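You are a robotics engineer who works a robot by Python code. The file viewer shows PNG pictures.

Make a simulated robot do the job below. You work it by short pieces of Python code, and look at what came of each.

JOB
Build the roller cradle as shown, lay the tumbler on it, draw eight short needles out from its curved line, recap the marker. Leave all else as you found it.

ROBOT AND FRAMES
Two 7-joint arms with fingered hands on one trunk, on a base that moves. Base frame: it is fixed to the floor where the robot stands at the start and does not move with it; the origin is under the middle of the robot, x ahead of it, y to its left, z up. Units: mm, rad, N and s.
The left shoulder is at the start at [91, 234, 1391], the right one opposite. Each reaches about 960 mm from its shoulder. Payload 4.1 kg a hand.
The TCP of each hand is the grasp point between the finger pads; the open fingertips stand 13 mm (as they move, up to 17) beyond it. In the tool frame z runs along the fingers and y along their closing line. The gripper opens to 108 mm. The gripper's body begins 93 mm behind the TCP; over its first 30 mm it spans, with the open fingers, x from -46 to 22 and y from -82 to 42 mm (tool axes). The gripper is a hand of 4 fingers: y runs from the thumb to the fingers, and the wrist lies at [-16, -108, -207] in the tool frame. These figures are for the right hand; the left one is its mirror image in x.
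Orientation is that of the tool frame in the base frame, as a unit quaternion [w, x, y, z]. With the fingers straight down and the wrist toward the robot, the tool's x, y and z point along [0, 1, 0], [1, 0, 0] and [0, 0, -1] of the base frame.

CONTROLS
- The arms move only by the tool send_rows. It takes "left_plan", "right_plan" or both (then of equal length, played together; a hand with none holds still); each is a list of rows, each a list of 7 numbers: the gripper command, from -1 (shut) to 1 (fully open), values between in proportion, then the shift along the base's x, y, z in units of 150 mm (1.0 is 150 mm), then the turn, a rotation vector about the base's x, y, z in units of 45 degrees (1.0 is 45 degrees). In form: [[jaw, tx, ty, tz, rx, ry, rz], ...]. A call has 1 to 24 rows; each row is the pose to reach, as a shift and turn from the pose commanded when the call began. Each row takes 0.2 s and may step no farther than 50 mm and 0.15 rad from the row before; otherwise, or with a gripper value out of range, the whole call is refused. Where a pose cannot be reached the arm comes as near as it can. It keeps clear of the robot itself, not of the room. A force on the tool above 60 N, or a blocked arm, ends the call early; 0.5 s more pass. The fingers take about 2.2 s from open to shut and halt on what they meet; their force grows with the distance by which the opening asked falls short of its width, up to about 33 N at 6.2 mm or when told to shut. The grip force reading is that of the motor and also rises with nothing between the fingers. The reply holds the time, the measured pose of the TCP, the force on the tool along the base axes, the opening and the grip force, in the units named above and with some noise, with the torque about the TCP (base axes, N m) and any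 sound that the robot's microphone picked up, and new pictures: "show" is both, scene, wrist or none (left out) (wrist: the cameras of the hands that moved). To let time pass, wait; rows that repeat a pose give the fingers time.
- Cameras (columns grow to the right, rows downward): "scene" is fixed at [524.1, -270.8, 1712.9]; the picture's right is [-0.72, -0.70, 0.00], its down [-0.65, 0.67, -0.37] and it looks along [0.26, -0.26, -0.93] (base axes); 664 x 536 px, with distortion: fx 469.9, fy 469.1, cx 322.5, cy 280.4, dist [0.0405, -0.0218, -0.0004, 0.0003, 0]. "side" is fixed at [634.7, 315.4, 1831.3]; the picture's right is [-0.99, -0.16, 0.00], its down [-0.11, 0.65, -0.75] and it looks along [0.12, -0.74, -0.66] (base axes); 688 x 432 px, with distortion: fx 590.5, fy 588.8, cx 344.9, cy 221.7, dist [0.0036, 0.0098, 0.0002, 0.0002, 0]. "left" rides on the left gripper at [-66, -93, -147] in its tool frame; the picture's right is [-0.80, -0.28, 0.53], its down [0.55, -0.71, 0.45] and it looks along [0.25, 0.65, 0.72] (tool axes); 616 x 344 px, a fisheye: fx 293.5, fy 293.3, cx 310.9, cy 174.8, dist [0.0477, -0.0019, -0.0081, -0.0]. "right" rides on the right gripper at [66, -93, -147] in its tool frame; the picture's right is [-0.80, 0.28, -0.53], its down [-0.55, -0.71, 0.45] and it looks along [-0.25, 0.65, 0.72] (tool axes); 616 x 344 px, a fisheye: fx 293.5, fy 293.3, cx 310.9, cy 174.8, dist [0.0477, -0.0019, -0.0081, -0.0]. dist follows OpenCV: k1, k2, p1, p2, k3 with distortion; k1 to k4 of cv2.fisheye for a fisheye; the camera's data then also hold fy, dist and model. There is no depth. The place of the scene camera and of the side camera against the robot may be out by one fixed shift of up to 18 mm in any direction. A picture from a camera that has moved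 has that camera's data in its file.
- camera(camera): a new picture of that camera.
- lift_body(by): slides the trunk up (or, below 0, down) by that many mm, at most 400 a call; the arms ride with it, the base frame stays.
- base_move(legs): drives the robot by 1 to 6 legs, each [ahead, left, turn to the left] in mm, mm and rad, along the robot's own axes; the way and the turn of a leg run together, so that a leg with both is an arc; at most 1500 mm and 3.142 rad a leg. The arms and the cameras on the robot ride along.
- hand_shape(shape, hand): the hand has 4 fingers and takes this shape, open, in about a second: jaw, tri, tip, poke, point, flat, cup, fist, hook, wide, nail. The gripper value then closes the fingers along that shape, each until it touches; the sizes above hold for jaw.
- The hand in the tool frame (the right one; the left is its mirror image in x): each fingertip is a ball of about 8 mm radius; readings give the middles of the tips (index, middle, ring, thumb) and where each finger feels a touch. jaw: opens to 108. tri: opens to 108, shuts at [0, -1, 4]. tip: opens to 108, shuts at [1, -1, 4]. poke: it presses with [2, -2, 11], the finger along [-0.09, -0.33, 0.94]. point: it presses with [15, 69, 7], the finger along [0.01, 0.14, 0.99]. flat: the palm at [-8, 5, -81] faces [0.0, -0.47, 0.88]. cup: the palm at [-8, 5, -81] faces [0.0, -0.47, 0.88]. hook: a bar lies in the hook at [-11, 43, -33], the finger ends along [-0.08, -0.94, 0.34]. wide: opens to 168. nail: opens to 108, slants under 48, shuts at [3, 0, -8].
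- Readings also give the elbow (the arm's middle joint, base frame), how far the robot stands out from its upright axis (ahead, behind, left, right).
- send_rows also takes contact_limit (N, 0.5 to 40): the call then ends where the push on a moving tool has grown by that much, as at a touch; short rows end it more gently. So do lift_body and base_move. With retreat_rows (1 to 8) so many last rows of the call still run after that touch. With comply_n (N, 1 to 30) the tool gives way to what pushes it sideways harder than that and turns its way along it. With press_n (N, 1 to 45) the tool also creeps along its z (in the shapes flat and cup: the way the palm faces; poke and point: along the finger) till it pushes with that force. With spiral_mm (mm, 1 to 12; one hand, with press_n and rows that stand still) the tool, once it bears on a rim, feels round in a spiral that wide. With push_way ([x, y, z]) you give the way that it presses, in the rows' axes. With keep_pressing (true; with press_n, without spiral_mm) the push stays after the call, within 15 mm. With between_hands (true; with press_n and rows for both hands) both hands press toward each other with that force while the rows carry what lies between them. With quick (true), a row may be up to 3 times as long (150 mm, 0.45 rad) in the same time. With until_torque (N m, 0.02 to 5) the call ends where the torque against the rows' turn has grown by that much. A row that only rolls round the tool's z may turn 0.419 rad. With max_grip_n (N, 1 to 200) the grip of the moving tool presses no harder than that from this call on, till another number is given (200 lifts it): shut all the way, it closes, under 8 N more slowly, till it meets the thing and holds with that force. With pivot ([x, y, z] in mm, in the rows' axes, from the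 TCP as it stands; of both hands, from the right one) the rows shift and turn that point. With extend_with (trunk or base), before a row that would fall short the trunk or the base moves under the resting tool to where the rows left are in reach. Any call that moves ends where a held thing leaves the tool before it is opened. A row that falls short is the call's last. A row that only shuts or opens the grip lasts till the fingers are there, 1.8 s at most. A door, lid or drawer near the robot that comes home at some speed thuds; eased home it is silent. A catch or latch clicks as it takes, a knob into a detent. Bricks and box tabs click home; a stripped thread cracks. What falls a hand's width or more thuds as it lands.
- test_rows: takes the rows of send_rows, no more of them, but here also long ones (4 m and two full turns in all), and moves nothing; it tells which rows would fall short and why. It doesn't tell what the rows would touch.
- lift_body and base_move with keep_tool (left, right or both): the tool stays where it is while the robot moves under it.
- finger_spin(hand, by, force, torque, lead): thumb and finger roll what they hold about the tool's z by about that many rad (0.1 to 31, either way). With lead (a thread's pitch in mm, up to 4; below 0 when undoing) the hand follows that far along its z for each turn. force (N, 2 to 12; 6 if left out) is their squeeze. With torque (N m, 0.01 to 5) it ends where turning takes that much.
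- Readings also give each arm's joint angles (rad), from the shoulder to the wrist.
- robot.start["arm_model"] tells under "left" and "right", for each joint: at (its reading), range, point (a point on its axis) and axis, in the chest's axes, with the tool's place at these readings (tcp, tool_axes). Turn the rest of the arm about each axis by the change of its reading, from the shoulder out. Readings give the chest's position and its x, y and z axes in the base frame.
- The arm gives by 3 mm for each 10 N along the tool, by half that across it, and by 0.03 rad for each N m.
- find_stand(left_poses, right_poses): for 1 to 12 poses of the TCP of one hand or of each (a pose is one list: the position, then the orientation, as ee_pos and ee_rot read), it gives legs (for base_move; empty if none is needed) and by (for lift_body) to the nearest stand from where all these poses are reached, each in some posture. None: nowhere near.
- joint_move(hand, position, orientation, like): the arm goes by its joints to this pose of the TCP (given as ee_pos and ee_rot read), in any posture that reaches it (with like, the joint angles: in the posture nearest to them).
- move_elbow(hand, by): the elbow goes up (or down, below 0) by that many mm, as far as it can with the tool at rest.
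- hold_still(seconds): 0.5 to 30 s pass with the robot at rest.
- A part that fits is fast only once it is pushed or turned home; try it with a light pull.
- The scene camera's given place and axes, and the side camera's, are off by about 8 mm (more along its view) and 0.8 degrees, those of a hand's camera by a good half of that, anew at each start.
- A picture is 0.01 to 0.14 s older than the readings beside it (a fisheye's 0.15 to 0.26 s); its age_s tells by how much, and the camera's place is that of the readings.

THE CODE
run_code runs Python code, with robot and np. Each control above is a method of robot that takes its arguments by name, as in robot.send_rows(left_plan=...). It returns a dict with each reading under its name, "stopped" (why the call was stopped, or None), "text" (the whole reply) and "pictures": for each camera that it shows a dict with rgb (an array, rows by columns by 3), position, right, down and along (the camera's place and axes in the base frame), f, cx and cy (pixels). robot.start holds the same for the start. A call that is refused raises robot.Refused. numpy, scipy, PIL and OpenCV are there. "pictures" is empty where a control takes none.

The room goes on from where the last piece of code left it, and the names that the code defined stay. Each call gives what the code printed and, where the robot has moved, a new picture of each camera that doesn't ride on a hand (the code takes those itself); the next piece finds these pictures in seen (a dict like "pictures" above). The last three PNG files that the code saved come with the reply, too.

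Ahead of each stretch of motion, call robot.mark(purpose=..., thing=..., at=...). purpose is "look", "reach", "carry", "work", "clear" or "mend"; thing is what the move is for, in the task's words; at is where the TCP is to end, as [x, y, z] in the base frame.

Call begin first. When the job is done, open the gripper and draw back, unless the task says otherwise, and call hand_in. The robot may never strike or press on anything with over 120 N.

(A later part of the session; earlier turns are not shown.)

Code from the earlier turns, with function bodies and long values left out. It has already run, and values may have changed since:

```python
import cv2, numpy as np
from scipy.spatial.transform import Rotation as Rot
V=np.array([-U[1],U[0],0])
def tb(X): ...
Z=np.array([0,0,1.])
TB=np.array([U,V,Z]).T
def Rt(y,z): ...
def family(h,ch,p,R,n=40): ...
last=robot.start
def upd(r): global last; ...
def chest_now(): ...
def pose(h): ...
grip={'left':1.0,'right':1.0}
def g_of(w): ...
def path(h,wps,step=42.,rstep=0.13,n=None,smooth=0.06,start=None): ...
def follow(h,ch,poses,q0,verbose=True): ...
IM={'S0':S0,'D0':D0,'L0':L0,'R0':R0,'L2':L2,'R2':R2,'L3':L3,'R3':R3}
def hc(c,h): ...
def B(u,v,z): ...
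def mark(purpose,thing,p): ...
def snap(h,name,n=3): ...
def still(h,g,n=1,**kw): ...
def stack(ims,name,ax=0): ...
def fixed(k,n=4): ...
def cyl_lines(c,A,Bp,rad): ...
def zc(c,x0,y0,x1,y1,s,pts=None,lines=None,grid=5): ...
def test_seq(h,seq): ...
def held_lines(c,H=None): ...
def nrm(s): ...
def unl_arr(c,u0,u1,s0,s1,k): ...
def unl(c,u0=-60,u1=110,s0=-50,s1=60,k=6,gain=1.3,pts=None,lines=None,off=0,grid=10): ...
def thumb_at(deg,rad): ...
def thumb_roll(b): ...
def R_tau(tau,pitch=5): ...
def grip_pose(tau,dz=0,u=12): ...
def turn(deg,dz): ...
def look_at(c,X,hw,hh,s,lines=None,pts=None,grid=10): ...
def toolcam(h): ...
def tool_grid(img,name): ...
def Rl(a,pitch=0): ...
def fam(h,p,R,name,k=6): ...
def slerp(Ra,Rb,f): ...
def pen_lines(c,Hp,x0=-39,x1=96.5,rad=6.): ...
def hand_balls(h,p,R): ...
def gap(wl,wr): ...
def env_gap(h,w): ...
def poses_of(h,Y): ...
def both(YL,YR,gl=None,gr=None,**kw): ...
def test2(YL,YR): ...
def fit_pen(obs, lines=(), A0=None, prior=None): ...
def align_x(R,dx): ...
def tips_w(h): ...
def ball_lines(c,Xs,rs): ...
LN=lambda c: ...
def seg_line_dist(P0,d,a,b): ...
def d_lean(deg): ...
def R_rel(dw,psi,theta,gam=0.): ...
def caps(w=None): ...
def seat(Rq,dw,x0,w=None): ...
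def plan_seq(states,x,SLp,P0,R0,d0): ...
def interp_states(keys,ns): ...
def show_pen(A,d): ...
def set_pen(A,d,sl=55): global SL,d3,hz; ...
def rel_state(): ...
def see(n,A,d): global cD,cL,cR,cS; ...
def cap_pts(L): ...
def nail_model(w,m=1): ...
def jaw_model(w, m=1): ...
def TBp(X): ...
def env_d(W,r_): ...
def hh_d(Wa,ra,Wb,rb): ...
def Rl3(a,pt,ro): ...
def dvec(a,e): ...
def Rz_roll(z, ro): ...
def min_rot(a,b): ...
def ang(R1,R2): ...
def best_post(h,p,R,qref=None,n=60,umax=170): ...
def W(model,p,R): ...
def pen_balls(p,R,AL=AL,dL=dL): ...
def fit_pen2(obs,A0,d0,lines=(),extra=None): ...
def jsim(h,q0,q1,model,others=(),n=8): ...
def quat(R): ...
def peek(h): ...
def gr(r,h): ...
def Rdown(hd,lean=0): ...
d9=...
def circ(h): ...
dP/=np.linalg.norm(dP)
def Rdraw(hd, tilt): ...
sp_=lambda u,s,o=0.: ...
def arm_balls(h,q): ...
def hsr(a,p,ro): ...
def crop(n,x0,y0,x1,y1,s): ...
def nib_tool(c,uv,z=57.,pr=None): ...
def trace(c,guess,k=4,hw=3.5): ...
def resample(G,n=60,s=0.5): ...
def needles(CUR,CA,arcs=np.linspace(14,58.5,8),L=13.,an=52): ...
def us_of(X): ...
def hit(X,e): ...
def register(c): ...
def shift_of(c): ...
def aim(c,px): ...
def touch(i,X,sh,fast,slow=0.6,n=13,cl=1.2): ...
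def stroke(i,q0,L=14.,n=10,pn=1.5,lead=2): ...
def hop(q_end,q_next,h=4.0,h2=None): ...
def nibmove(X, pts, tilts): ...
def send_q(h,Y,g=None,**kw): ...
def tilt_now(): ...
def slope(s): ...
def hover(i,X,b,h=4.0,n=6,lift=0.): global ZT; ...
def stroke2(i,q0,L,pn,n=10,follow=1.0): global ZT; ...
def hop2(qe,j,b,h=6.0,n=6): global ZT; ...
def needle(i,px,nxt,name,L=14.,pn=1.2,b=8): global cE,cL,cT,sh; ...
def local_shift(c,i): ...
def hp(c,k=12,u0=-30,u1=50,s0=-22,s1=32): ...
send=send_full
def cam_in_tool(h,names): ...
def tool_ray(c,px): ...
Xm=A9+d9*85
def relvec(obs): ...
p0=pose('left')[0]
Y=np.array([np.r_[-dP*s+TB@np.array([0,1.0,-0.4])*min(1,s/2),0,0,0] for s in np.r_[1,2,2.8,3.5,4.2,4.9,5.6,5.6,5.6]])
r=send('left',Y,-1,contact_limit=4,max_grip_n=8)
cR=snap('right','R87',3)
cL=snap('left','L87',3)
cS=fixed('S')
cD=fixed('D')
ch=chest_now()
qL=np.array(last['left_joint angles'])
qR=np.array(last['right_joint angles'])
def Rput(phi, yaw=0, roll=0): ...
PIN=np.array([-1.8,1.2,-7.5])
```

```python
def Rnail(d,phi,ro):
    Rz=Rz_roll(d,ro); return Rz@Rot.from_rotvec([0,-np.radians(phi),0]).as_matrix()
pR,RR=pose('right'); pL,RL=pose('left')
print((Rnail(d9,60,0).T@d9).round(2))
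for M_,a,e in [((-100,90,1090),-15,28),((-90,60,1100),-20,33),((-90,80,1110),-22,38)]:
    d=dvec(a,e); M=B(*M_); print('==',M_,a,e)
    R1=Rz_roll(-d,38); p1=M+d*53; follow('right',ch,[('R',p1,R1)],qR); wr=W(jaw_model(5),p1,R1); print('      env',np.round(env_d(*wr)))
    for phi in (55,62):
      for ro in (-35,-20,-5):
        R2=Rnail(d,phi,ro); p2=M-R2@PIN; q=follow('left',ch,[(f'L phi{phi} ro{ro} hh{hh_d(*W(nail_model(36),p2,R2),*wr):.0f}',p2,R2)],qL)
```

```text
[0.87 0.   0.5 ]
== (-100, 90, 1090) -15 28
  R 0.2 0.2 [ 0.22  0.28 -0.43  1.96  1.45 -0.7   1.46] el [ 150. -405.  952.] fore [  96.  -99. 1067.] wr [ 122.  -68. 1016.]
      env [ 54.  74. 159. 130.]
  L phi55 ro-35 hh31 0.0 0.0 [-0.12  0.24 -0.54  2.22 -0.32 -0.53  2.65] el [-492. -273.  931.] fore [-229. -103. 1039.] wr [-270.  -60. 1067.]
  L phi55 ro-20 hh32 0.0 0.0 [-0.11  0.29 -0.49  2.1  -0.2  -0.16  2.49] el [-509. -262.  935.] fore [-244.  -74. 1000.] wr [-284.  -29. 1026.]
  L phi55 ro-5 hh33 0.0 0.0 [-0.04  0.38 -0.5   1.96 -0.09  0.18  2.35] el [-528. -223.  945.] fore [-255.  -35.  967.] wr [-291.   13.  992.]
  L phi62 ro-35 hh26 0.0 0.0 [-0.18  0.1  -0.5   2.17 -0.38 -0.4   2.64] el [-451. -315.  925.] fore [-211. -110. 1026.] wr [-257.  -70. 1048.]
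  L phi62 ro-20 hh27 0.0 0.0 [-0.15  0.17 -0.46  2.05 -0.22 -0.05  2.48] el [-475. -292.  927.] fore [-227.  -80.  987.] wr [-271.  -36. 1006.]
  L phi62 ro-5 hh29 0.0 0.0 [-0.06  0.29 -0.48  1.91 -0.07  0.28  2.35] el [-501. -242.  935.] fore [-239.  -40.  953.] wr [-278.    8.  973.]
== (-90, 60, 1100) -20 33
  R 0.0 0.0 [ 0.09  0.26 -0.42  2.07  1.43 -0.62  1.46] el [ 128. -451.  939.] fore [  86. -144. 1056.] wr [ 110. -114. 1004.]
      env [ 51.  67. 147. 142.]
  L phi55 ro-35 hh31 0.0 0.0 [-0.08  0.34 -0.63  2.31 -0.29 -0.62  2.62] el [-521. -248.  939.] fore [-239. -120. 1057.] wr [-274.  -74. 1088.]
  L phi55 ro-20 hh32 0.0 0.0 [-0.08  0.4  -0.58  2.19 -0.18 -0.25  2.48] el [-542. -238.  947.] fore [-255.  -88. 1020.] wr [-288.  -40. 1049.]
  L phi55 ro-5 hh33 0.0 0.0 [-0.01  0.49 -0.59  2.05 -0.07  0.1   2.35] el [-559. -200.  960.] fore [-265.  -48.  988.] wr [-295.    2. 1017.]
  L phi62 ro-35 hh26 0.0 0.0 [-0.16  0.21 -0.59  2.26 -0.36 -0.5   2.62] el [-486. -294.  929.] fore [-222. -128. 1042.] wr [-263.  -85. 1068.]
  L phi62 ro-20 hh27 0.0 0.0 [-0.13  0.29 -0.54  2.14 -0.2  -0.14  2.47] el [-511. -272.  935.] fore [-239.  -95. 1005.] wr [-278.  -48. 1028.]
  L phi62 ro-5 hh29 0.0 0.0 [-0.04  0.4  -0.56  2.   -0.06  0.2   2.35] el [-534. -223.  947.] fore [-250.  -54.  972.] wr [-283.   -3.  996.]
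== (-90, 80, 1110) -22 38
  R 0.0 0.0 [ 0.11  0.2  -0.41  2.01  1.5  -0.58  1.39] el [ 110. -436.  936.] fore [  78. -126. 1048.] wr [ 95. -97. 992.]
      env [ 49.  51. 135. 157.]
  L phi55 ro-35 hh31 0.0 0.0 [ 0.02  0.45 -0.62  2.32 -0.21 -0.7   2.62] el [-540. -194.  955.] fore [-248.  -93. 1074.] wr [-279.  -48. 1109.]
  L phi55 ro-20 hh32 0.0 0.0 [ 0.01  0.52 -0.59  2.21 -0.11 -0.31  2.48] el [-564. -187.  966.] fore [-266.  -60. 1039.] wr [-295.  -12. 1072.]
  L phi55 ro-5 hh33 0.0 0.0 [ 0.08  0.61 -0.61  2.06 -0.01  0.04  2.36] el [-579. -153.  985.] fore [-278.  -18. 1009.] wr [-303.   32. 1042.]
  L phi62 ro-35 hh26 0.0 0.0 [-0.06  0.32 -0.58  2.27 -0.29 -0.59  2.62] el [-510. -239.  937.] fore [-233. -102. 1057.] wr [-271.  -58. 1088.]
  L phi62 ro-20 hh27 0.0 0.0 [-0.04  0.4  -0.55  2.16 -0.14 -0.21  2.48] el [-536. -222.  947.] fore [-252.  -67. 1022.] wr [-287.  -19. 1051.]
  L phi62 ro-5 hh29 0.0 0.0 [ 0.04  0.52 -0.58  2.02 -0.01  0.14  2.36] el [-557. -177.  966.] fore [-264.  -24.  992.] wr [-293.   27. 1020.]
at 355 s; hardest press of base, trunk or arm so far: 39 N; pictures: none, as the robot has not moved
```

```python
gLc=pL+RL@np.array([0.9,1.8,4.]); gRc=pR+RR@np.array([-0.3,0.3,4.]); print(np.linalg.norm(gRc-gLc),TB.T@(gRc-gLc)/np.linalg.norm(gRc-gLc))
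dN=dP.copy(); AN=gRc-dN*117.5
pb=(AN+np.linspace(4,131.5,30)[:,None]*dN,np.full(30,6.0)); wr=W(jaw_model(5),pR,RR)
for phi in (56,62):
  for ro in (-55,-45,-35):
    R2=Rnail(dN,phi,ro); p2=AN+dN*66-R2@PIN; pre=p2-R2[:,2]*36
    q=follow('left',ch,[(f'phi{phi} ro{ro} pre',pre,R2),(f'  hh{hh_d(*W(nail_model(36),p2,R2),*wr):.0f}',p2,R2)],qL)
    test_seq('left',[('pre',pre,R2),('g',p2,R2)])
```

```text
48.388407377246466 [ 0.97169619 -0.15336372 -0.1796833 ]
  phi56 ro-55 pre 0.0 0.0 [-0.25  0.05 -0.51  2.29 -0.39 -0.73  2.87] el [-446. -347.  929.] fore [-221. -137. 1053.] wr [-271.  -99. 1071.]
    hh32 0.0 0.0 [-0.15  0.01 -0.5   2.24 -0.4  -0.79  2.87] el [-417. -318.  924.] fore [-194. -117. 1064.] wr [-243.  -79. 1082.]
test: every row is in reach
  phi56 ro-45 pre 0.0 0.0 [-0.29  0.03 -0.45  2.2  -0.34 -0.44  2.75] el [-446. -363.  931.] fore [-229. -127. 1017.] wr [-279.  -89. 1032.]
    hh33 0.0 0.0 [-0.2  -0.01 -0.45  2.16 -0.36 -0.51  2.75] el [-417. -337.  926.] fore [-201. -110. 1033.] wr [-251.  -72. 1048.]
test: every row is in reach
  phi56 ro-35 pre 0.0 0.0 [-0.29  0.04 -0.4   2.1  -0.26 -0.18  2.62] el [-449. -359.  931.] fore [-235. -111.  983.] wr [-286.  -72.  996.]
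    hh33 0.0 0.0 [-0.21 -0.   -0.41  2.08 -0.28 -0.25  2.62] el [-422. -340.  927.] fore [-207.  -99. 1002.] wr [-258.  -60. 1015.]
test: every row is in reach
  phi62 ro-55 pre 0.0 0.0 [-0.31 -0.09 -0.49  2.23 -0.49 -0.62  2.87] el [-400. -385.  936.] fore [-199. -145. 1044.] wr [-253. -111. 1059.]
    hh28 0.0 0.0 [-0.21 -0.13 -0.47  2.19 -0.49 -0.68  2.87] el [-374. -355.  931.] fore [-174. -123. 1058.] wr [-228.  -89. 1073.]
test: every row is in reach
  phi62 ro-45 pre 0.0 0.0 [-0.34 -0.11 -0.42  2.14 -0.4  -0.33  2.74] el [-400. -395.  938.] fore [-207. -134. 1008.] wr [-261. -100. 1019.]
    hh28 0.0 0.0 [-0.25 -0.15 -0.41  2.12 -0.41 -0.4   2.73] el [-374. -369.  934.] fore [-181. -116. 1026.] wr [-236.  -81. 1037.]
test: every row is in reach
  phi62 ro-35 pre 0.0 0.0 [-0.32 -0.08 -0.37  2.05 -0.28 -0.08  2.61] el [-409. -384.  935.] fore [-214. -118.  975.] wr [-268.  -82.  982.]
    hh29 0.0 0.0 [-0.24 -0.13 -0.37  2.04 -0.3  -0.16  2.6 ] el [-383. -365.  932.] fore [-189. -104.  996.] wr [-242.  -68. 1003.]
test: every row is in reach
at 355 s; hardest press of base, trunk or arm so far: 39 N; pictures: scene, side
```

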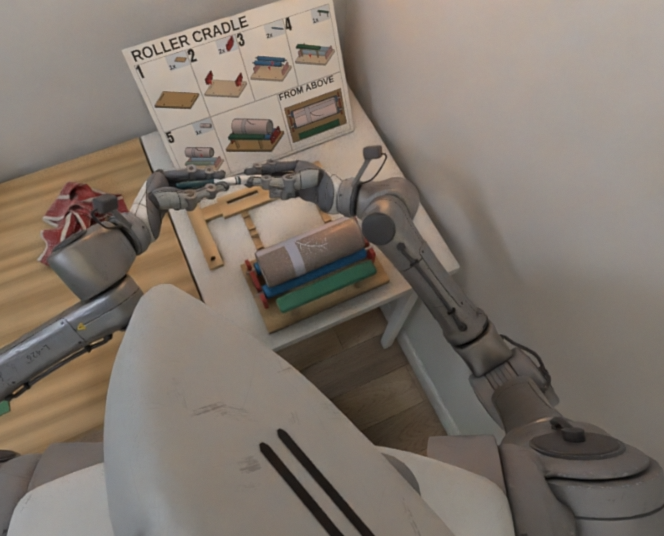

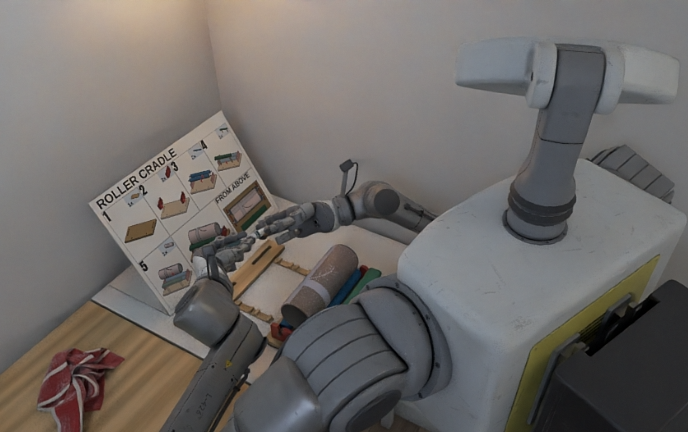

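```python
AR=RR.T@(AN-pR); dR=RR.T@dN; print(AR,dR)
d3=dvec(-13,25); M3=B(-103,95,1083)
RR3=min_rot(dN,d3)@RR; pR3=M3-RR3@(AR+dR*66)
RL3=Rnail(d3,58,-36); pL3=M3-RL3@PIN; pre3=pL3-RL3[:,2]*38
n=12
YL=path('left',[(pL-dN*22,slerp(RL,RL3,0.12)),(pre3-dN*8,slerp(RL,RL3,0.7)),(pre3,RL3)],n=n,smooth=0.05)
YR=np.vstack([np.zeros((4,6)),path('right',[(pR3,RR3)],n=n-4)])
YL=np.vstack([np.zeros((4,6)),YL]); YR=np.vstack([np.zeros((4,6)),YR]); ws=np.r_[10,18,28,38,48,58,np.full(10,66)]
for (p,R),(p2,R2),w in zip(poses_of('left',YL),poses_of('right',YR),ws):
    wl=W(jaw_model(w-6,-1),p,R); wr=W(jaw_model(6),p2,R2); pb=pen_balls(p2,R2,AR,dR)
    print(tb(p).round(),tb(p2).round(),w,'pen-L',round(hh_d(*wl,*pb)),'L-R',round(hh_d(*wl,*wr)),np.round(env_d(*wl))[:2],np.round(env_d(*wr))[[0,3]],'rear',(R.T@(p2+R2@AR-p)).round())
print(np.linalg.norm(np.diff(YL[:,3:],axis=0),axis=1).max())
test2(YL,YR)
follow('left',ch,[('pre',pre3,RL3),('g',pL3,RL3)],qL); follow('right',ch,[('R',pR3,RR3)],qR)
```

```text
[ -0.66692584  -5.49000852 121.35668352] [ 0.00312277  0.04927667 -0.99878029]
[-115.  107. 1067.] [ -61.  100. 1055.] 10 pen-L -4 L-R 32 [134. 207.] [ 74. 125.] rear [ -8.   5. -65.]
[-115.  107. 1067.] [ -61.  100. 1055.] 18 pen-L 0 L-R 32 [135. 209.] [ 74. 125.] rear [ -8.   5. -65.]
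[-115.  107. 1067.] [ -61.  100. 1055.] 28 pen-L 5 L-R 33 [136. 211.] [ 74. 125.] rear [ -8.   5. -65.]
[-115.  107. 1067.] [ -61.  100. 1055.] 38 pen-L 5 L-R 34 [137. 213.] [ 74. 125.] rear [ -8.   5. -65.]
[-121.  108. 1068.] [ -61.  100. 1055.] 48 pen-L 11 L-R 41 [141. 218.] [ 74. 125.] rear [ -9.   5. -58.]
[-132.  109. 1071.] [ -61.  100. 1055.] 58 pen-L 16 L-R 53 [146. 223.] [ 74. 125.] rear [-11.   5. -47.]
[-136.  107. 1072.] [ -61.  100. 1055.] 66 pen-L 16 L-R 58 [146. 223.] [ 74. 125.] rear [-14.   8. -41.]
[-136.  102. 1072.] [ -61.  100. 1055.] 66 pen-L 13 L-R 57 [142. 219.] [ 74. 125.] rear [-19.  12. -40.]
[-136.   98. 1072.] [ -60.   99. 1056.] 66 pen-L 12 L-R 55 [139. 215.] [ 73. 125.] rear [-25.  15. -38.]
[-136.   94. 1072.] [ -60.   97. 1056.] 66 pen-L 11 L-R 54 [135. 206.] [ 71. 125.] rear [-32.  16. -33.]
[-136.   90. 1072.] [ -58.   94. 1057.] 66 pen-L 12 L-R 51 [132. 196.] [ 68. 126.] rear [-39.  16. -27.]
[-136.   86. 1072.] [ -57.   92. 1058.] 66 pen-L 14 L-R 49 [129. 187.] [ 66. 126.] rear [-45.  15. -21.]
[-134.   85. 1072.] [ -56.   89. 1058.] 66 pen-L 17 L-R 46 [123. 177.] [ 63. 127.] rear [-50.  11. -16.]
[-131.   84. 1071.] [ -55.   86. 1059.] 66 pen-L 22 L-R 43 [116. 168.] [ 61. 128.] rear [-54.   7. -11.]
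[-129.   84. 1070.] [ -54.   84. 1060.] 66 pen-L 25 L-R 40 [109. 161.] [ 58. 128.] rear [-57.   3.  -6.]
[-128.   84. 1070.] [ -54.   83. 1060.] 66 pen-L 27 L-R 39 [106. 158.] [ 57. 129.] rear [-58.   1.  -4.]
0.07534256228718643
test: every row is in reach
left fingertips at the last pose, as now bent (base frame): [[944.0, -436.0, 1077.0], [933.0, -442.0, 1061.0], [915.0, -375.0, 1025.0], [924.0, -433.0, 1079.0]]
right fingertips at the last pose, as now bent (base frame): [[918.0, -507.0, 1065.0], [911.0, -495.0, 1052.0], [855.0, -536.0, 1016.0], [899.0, -496.0, 1069.0]]
  pre 0.0 0.0 [-0.26  0.16 -0.47  2.2  -0.33 -0.36  2.64] el [-484. -336.  932.] fore [-246. -120. 1011.] wr [-292.  -79. 1033.]
  g 0.0 0.0 [-0.17  0.1  -0.49  2.17 -0.35 -0.44  2.63] el [-452. -313.  925.] fore [-213. -108. 1027.] wr [-260.  -67. 1048.]
  R 0.1 0.1 [ 0.23  0.29 -0.45  1.98  1.34 -0.71  1.51] el [ 154. -401.  954.] fore [  91.  -98. 1072.] wr [ 123.  -66. 1025.]
at 355 s; hardest press of base, trunk or arm so far: 39 N; pictures: scene, side
```

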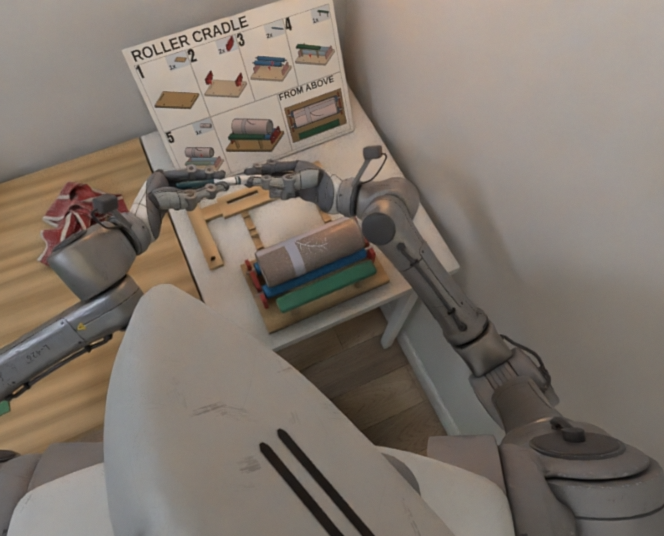

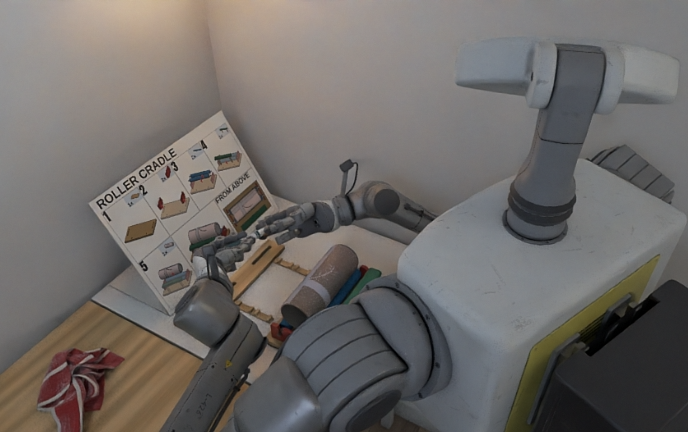

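```python
c0=RL.T@(AN+dN*66-pL); c1=PIN+np.array([0,0,38.]); n=12
w_=np.ones(n); w_[0]=w_[-1]=0.35; w_[1]=w_[-2]=0.8; ts=np.cumsum(w_)/w_.sum()
PR=poses_of('right',YR)[4:]; rows=[]
for t,(p2,R2) in zip(ts,PR):
    R=slerp(RL,RL3,t); tz=min(1,t*1.8); X=p2+R2@(AR+dR*66); dd_=R.T@(R2@dR)
    c=c0+(c1-c0)*tz; yr=c[1]-66*dd_[1]; c[1]-=0.6*(yr-3)*np.sin(np.pi*t)
    rows.append(np.r_[X-R@c-pL,Rot.from_matrix(R@RL.T).as_rotvec()])
YL=np.vstack([np.zeros((4,6)),rows])
mn=[]
for (p,R),(p2,R2),w in zip(poses_of('left',YL),poses_of('right',YR),ws):
    wl=W(jaw_model(w-6,-1),p,R); wr=W(jaw_model(6),p2,R2); pb=pen_balls(p2,R2,AR,dR); mn.append((round(hh_d(*wl,*pb)),round(hh_d(*wl,*wr))))
print(mn)
t=test2(YL,YR)
if 'every row is in reach' in t and min(m[0] for m in mn[5:])>=11:
    mark('reach','marker barrel',pL3)
    r=both(YL,YR,[g_of(w) for w in ws],-1); gr(r,'right')
    if r['stopped'] is None:
        r=upd(robot.hand_shape(shape='nail',hand='left')); grip['left']=1.0; gr(r,'left'); gr(r,'right')
    cR=snap('right','R88'); cS=fixed('S'); cL=snap('left','L88'); cD=fixed('D'); p,R=pose('right'); A=p+R@AR; d=R@dR
    LN3=lambda c: cyl_lines(c,A,A+d*135.5,6)
    zc(cR,220,160,370,300,6,lines=LN3(cR),grid=10).save('R.png'); stack([look_at(cS,A+d*60,60,40,7,lines=LN3(cS)),look_at(cD,A+d*60,60,40,7,lines=LN3(cD))],'B.png',1); look_at(cL,A+d*60,80,80,6,lines=LN3(cL)).save('L.png')
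```

```text
[(-4, 32), (0, 32), (5, 33), (5, 34), (7, 37), (12, 42), (17, 47), (20, 51), (23, 55), (23, 60), (23, 59), (24, 54), (24, 50), (25, 45), (26, 41), (27, 39)]
test: every row is in reach
left fingertips at the last pose, as now bent (base frame): [[944.0, -436.0, 1077.0], [933.0, -442.0, 1061.0], [915.0, -375.0, 1025.0], [924.0, -433.0, 1079.0]]
right fingertips at the last pose, as now bent (base frame): [[918.0, -507.0, 1065.0], [911.0, -495.0, 1052.0], [855.0, -536.0, 1016.0], [899.0, -496.0, 1069.0]]
t 361.3 stopped: None
  left tcp [-126.7   84.1 1072. ] y [-0.058  0.844 -0.534] z [0.867 0.308 0.393] F [-0.7 -0.2 -0.3] M [-0.04 -0.    0.  ] w 65.5 gf 0.0 el [-486. -337.  932.] q [-0.26, 0.16, -0.46, 2.22, -0.29, -0.37, 2.6]
  right tcp [ -55.7   82.8 1061.5] y [-0.016  0.836 -0.549] z [-0.884  0.244  0.398] F [-0.   0.1 -0.3] M [ 0.   -0.01  0.01] w 6.4 gf 8.1 el [ 155. -404.  951.] q [0.23, 0.28, -0.46, 1.99, 1.32, -0.71, 1.52]
   ['right_touch: [[5.0, 6.6, 4.6], [-6.4, 3.9, 4.0], -, [-0.9, -5.2, 3.6]]', "left joints allow a turn about the tool's z of: [0.349, -2.793]", "right joints allow a turn about the tool's z of: [2.618, -1.222]", 'hardest press of base, trunk or arm so far: 39 N', 'stops so far: 3']
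361.3 right w 6.4 gf 8.1 [[10.2, 8.7, 3.9], [-9.5, 7.9, 3.1], [-26.8, -4.9, -70.8], [0.9, -11.6, 2.0]] [[5.0, 6.6, 4.6], [-6.4, 3.9, 4.0], None, [-0.9, -5.2, 3.6]]
362.2 left w 100.8 gf 0.1 [[0.3, 60.9, 3.9], [8.2, -4.7, -48.2], [27.0, -7.0, -59.9], [6.9, -60.9, 2.8]] None
362.2 right w 5.7 gf 7.6 [[10.2, 8.7, 3.9], [-9.5, 7.9, 3.1], [-26.8, -4.9, -70.8], [0.9, -11.0, 2.9]] [[4.9, 6.0, 4.1], [-6.0, 4.0, 4.9], None, [-1.1, -5.5, 3.1]]
at 362 s; hardest press of base, trunk or arm so far: 39 N; pictures: scene, side, R.png, B.png, L.png
```

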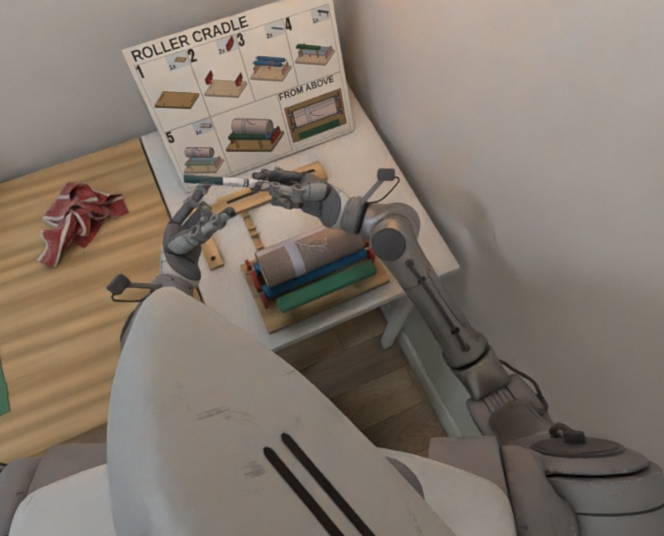

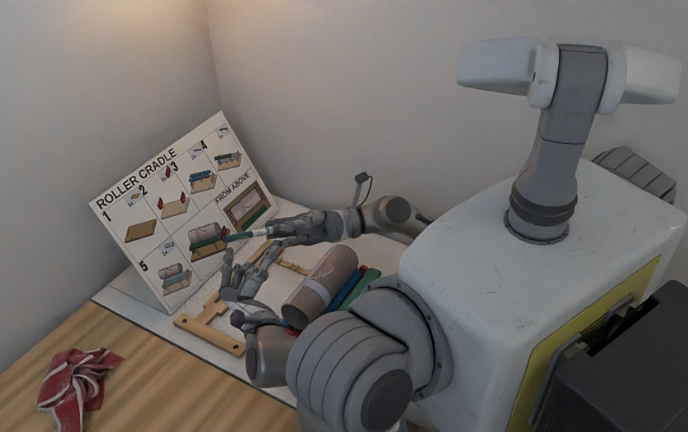

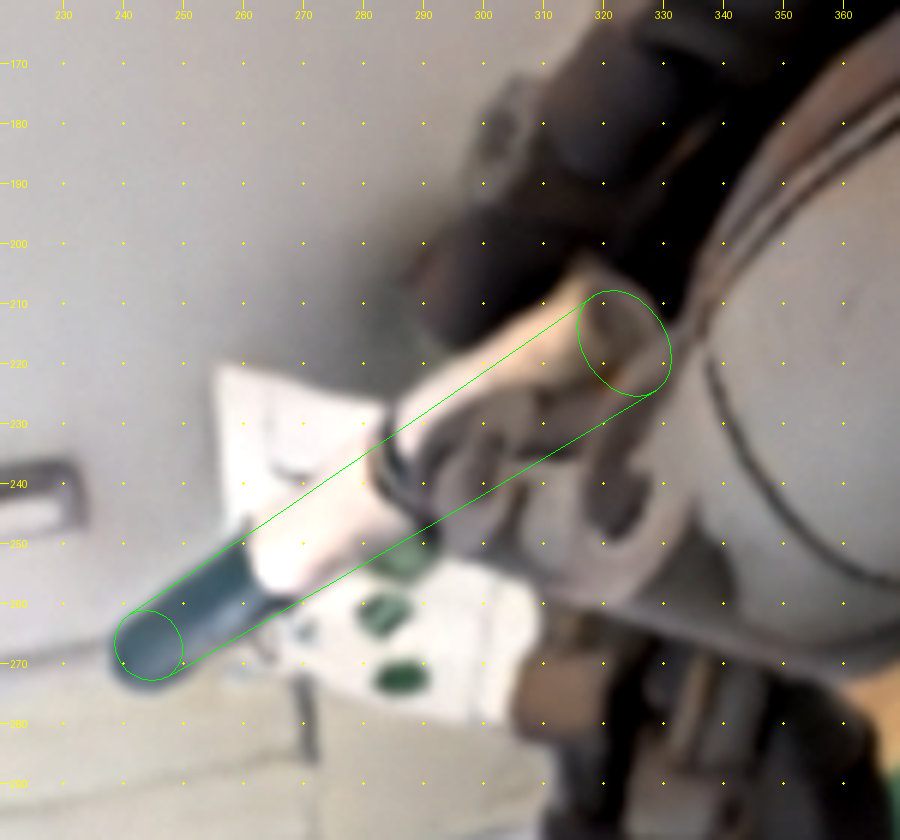

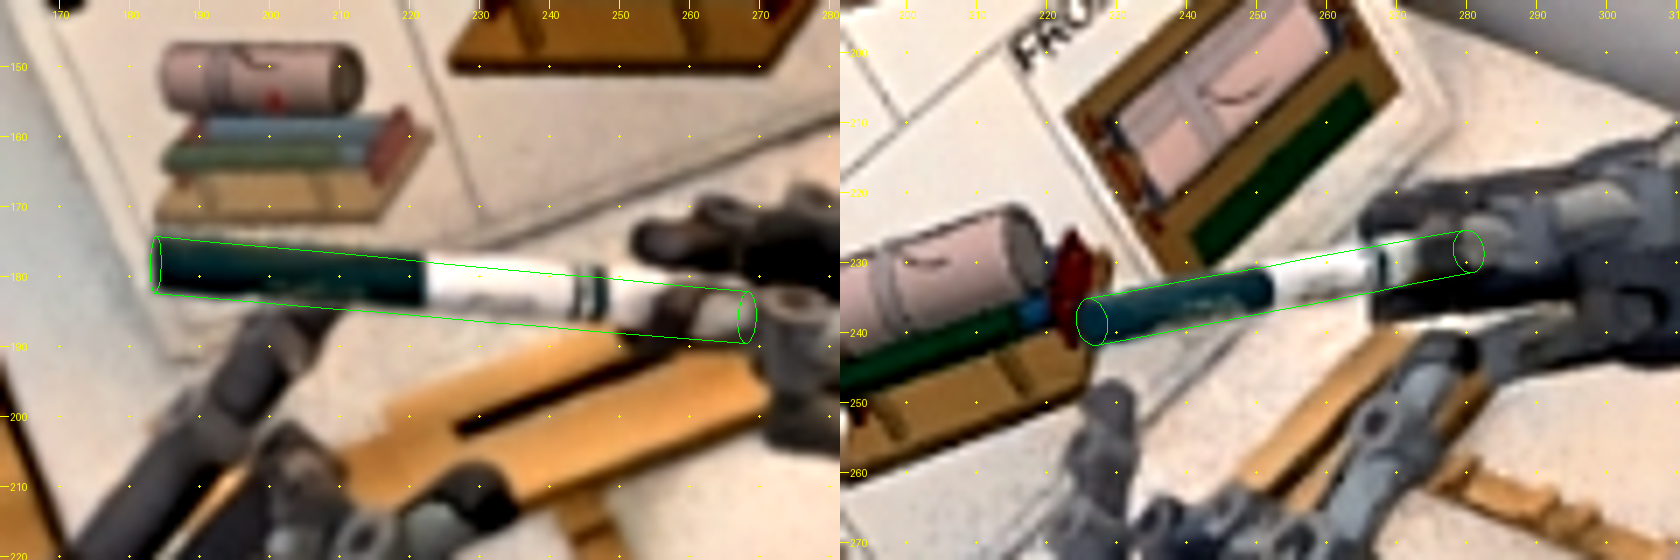

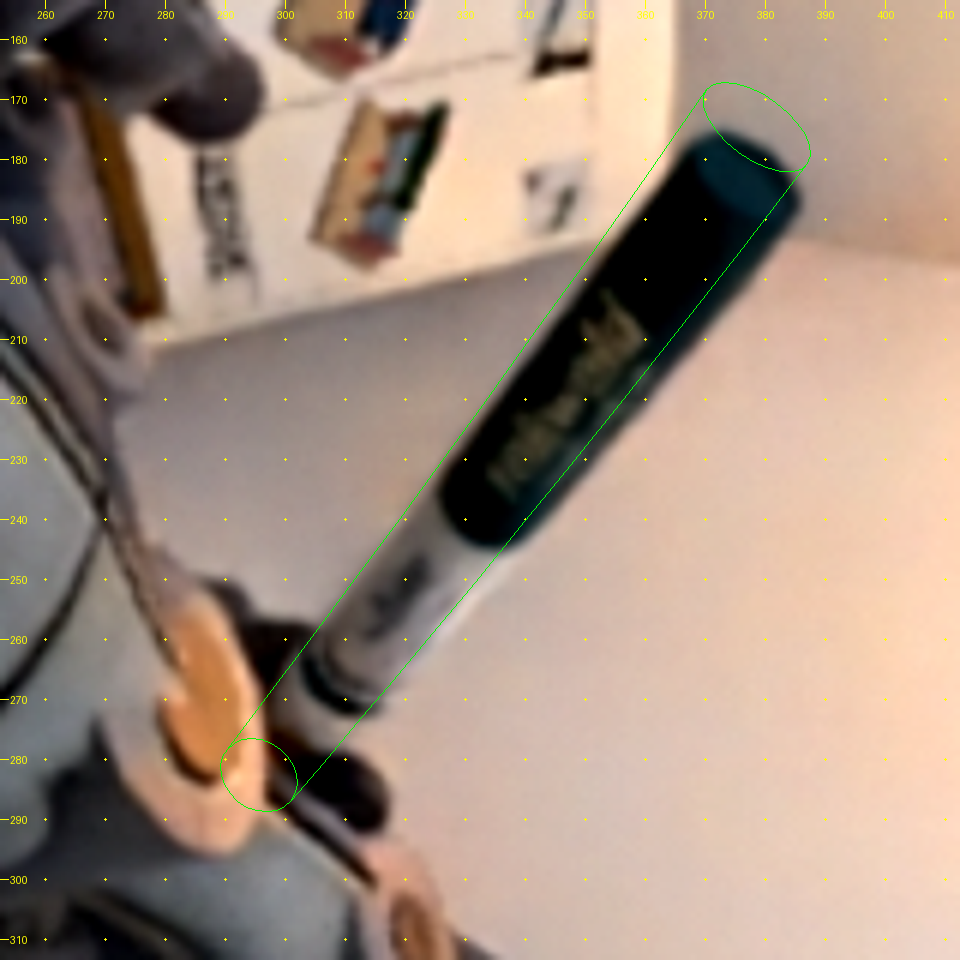

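```python
A10,d10=fit_pen2([(cS,(184,178.6),0,0.7),(cS,(222.3,181),58,0.7),(cS,(246.8,182.3),98.5,0.7),(cD,(226.5,238.8),0,1),(cD,(267.3,230.5),98.5,1),(cR,(243.5,268.5),0,1.5),(cR,(288.5,236.5),98.5,3)],A,d)
show_pen(A10,d10)
p,R=pose('left'); tgt=A10+d10*67-R@np.array([-1.8,0.8,-7.3])
YL=path('left',[(tgt,R)],n=7); ws=[80,62,46,34,28,26,26]
mark('reach','marker barrel',tgt)
r=send('left',np.vstack([YL,YL[-1],YL[-1]]),[g_of(w) for w in ws+[26,26]]); gr(r,'left'); gr(r,'right')
cR=snap('right','R89'); cS=fixed('S'); cL=snap('left','L89'); A,d=A10,d10
LN3=lambda c: cyl_lines(c,A,A+d*135.5,6)+ball_lines(c,tips_w('left')[[0,3]],[8,8])
c54=hc(IM['L54'],'left'); ref=[np.array([(342,133),(304,214),(272,280)],float)]
stack([zc(c54,250,120,370,300,5,lines=ref,grid=10),zc(cL,250,120,370,300,5,lines=ref,grid=10)],'L.png',1)
zc(cR,220,190,340,310,7,lines=LN3(cR),grid=10).save('R.png'); look_at(cS,A+d*60,50,35,10,lines=LN3(cS)).save('B.png'); show_pen(A10,d10)
```

```text
fit [-1.039  0.462  0.832 -0.009 -0.028] res [-0.3  0.1 -0.4  0.1  0.3  0.5  0.4 -0.4 -0.4 -1.1  0.1 -0.1  0.5 -0.2]
0 [-163.2  106.3 1113.2] 50 [-118.4   96.7 1093.3] 98.5 [ -74.8   87.5 1074. ] 135.5 [ -41.6   80.5 1059.3] 
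R: 0 [ -0.6  -6.9 121.5] 68 [ 1.5 -3.8 53.6] 98.5 [ 2.5 -2.5 23.1] 110 [ 2.9 -1.9 11.6] 135.5 [  3.7  -0.8 -13.8] 
L: 0 [-58.8  -1.1  -8.7] 20 [-42.3  -1.1   2.6] 30 [-34.   -1.1   8.2] 40 [-25.7  -1.1  13.8] 50 [-17.5  -1.1  19.5] 60 [-9.2 -1.1 25.1] 68 [-2.6 -1.1 29.6] 98.5 [22.6 -1.1 46.8] 
d [ 0.897 -0.19  -0.398] lean 66.5 dL [ 0.83 -0.    0.56] gL [ 0.46  0.58 -0.67] dR [ 0.03  0.05 -1.  ] gR [-0.82  0.58 -0.  ]
t 364.6 stopped: None
  left tcp [ -96.6   94.8 1087.4] y [-0.058  0.844 -0.534] z [0.867 0.308 0.393] F [ 0.2 -0.9 -0.6] M [-0.01  0.03  0.01] w 24.9 gf 0.1 el [-454. -319.  927.] q [-0.18, 0.1, -0.48, 2.2, -0.31, -0.45, 2.58]
   ['left_mean force: [0.27, 0.25, 0.08]', 'right_mean force: [-0.14, 0.36, 0.24]', 'right_touch: [[4.3, 5.6, 3.8], [-6.3, 3.0, 5.2], -, [-1.4, -4.9, 3.7]]', "left joints allow a turn about the tool's z of: [0.349, -1.571]", 'hardest press of base, trunk or arm so far: 39 N', 'stops so far: 3']
364.6 left w 24.9 gf 0.1 [[-1.5, 18.0, -7.6], [10.2, -4.0, -53.1], [26.6, -7.3, -61.3], [0.3, -19.1, -8.9]] None
364.6 right w 5.6 gf 7.9 [[10.2, 8.7, 3.9], [-9.5, 7.9, 3.1], [-26.8, -4.9, -70.8], [0.9, -11.0, 2.9]] [[4.3, 5.6, 3.8], [-6.3, 3.0, 5.2], None, [-1.4, -4.9, 3.7]]
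0 [-163.2  106.3 1113.2] 50 [-118.4   96.7 1093.3] 98.5 [ -74.8   87.5 1074. ] 135.5 [ -41.6   80.5 1059.3] 
R: 0 [ -0.7  -6.8 121.6] 68 [ 1.5 -3.8 53.7] 98.5 [ 2.5 -2.4 23.2] 110 [ 2.9 -1.9 11.8] 135.5 [  3.7  -0.7 -13.7] 
L: 0 [-57.4  -0.2 -44.1] 20 [-40.9  -0.3 -32.8] 30 [-32.6  -0.3 -27.2] 40 [-24.3  -0.3 -21.6] 50 [-16.1  -0.3 -15.9] 60 [ -7.8  -0.3 -10.3] 68 [-1.2 -0.3 -5.8] 98.5 [24.  -0.3 11.4] 
d [ 0.897 -0.19  -0.398] lean 66.5 dL [ 0.83 -0.    0.56] gL [ 0.46  0.58 -0.67] dR [ 0.03  0.05 -1.  ] gR [-0.82  0.58 -0.  ]
at 365 s; hardest press of base, trunk or arm so far: 39 N; pictures: scene, side, L.png, R.png, B.png
```

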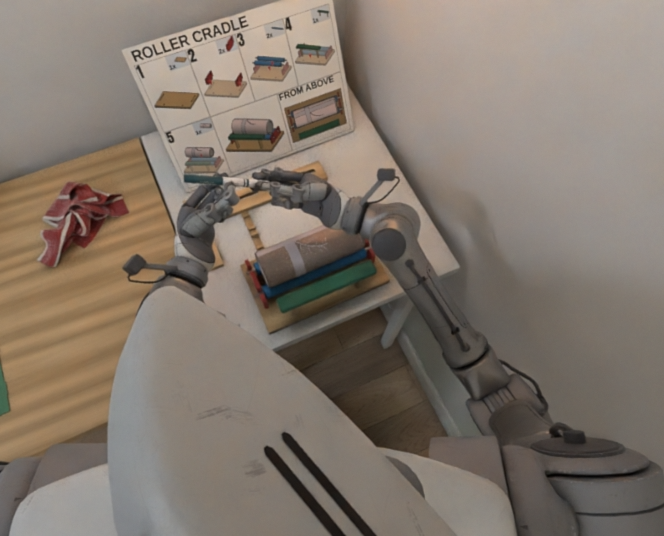

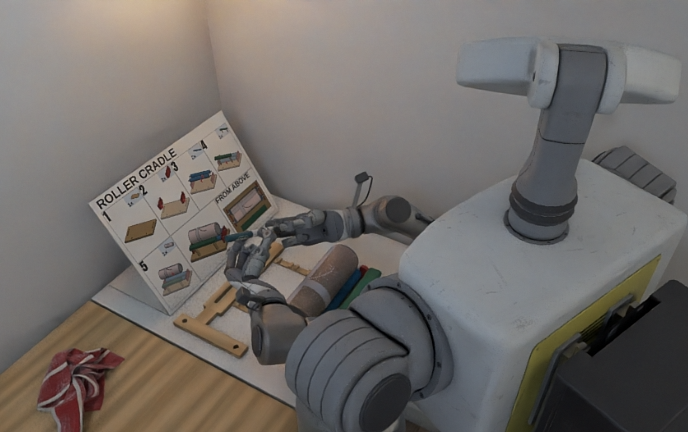

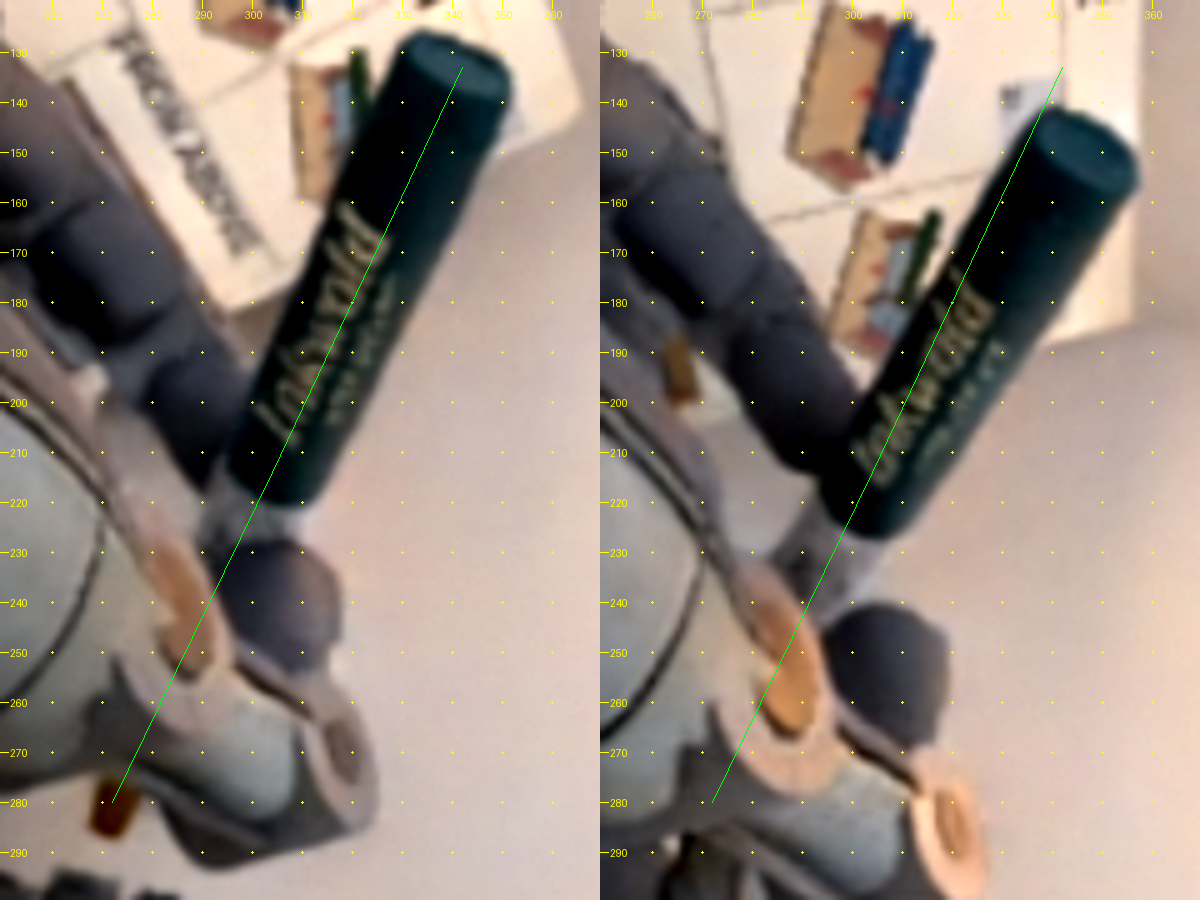

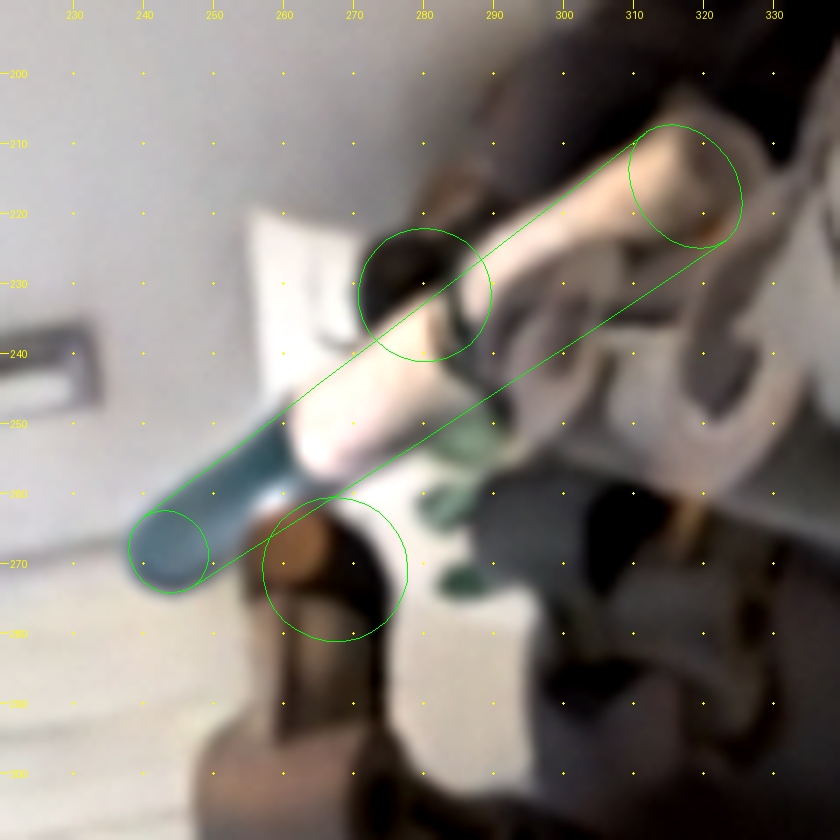

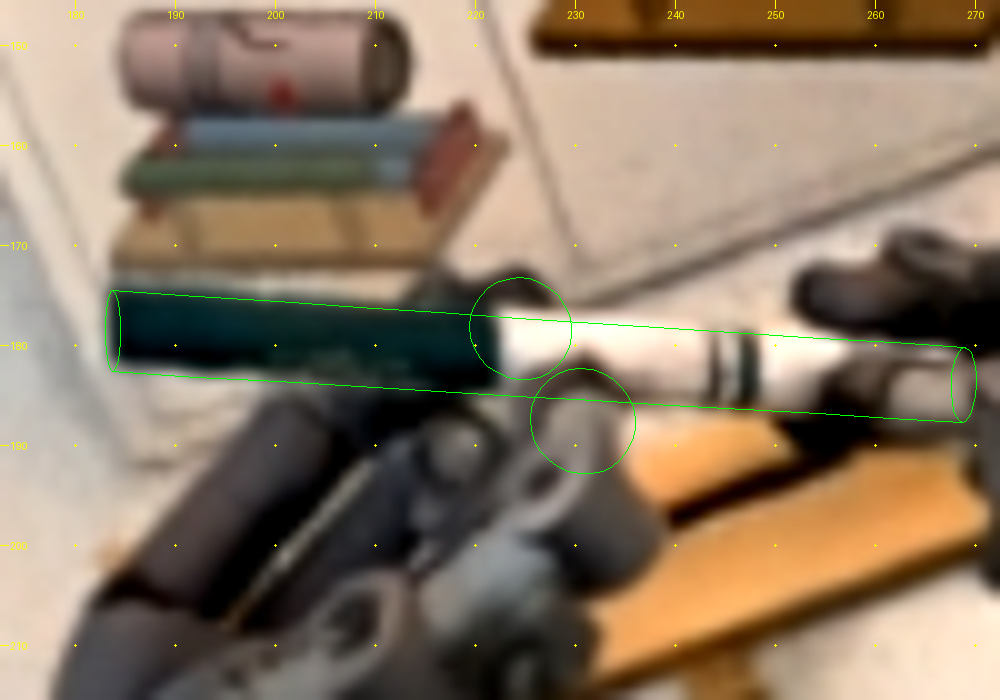

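```python
r=still('left',-1,1,max_grip_n=5); gr(r,'left'); gr(r,'right')
if not r.get('left_touch') or r['left_gripper_force']<4: r=still('left',-1,3); gr(r,'left')
cL=snap('left','L90'); cR=snap('right','R90')
stack([zc(c54,250,120,370,300,5,lines=ref,grid=10),zc(cL,250,120,370,300,5,lines=ref,grid=10)],'L.png',1)
```

```text
t 366.2 stopped: None
  left tcp [ -96.6   94.8 1087.4] y [-0.059  0.844 -0.533] z [0.866 0.309 0.393] F [-0.5 -0.1  0. ] M [-0.03 -0.01  0.01] w 8.4 gf 4.6 el [-449. -319.  926.] q [-0.18, 0.1, -0.48, 2.2, -0.31, -0.45, 2.58]
   ['left_mean force: [0.15, 0.04, -0.05]', 'left_touch: [[-2.1, 7.0, -8.1], -, -, [-2.2, -5.9, -8.3]]', 'right_mean force: [-0.18, 0.01, 0.02]', 'right_touch: [[5.1, 5.7, 4.6], [-5.7, 4.6, 4.8], -, [-1.2, -6.2, 2.7]]', "left joints allow a turn about the tool's z of: [0.349, -1.571]", 'hardest press of base, trunk or arm so far: 39 N', 'stops so far: 3']
366.2 left w 8.4 gf 4.6 [[-2.8, 12.4, -7.4], [9.2, -4.1, -56.2], [26.8, -6.9, -64.5], [-2.4, -11.5, -9.3]] [[-2.1, 7.0, -8.1], None, None, [-2.2, -5.9, -8.3]]
366.2 right w 5.7 gf 7.8 [[10.2, 8.7, 3.9], [-9.5, 7.9, 3.1], [-26.8, -4.9, -70.8], [0.9, -11.0, 2.9]] [[5.1, 5.7, 4.6], [-5.7, 4.6, 4.8], None, [-1.2, -6.2, 2.7]]
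at 366 s; hardest press of base, trunk or arm so far: 39 N; pictures: scene, side, L.png
```

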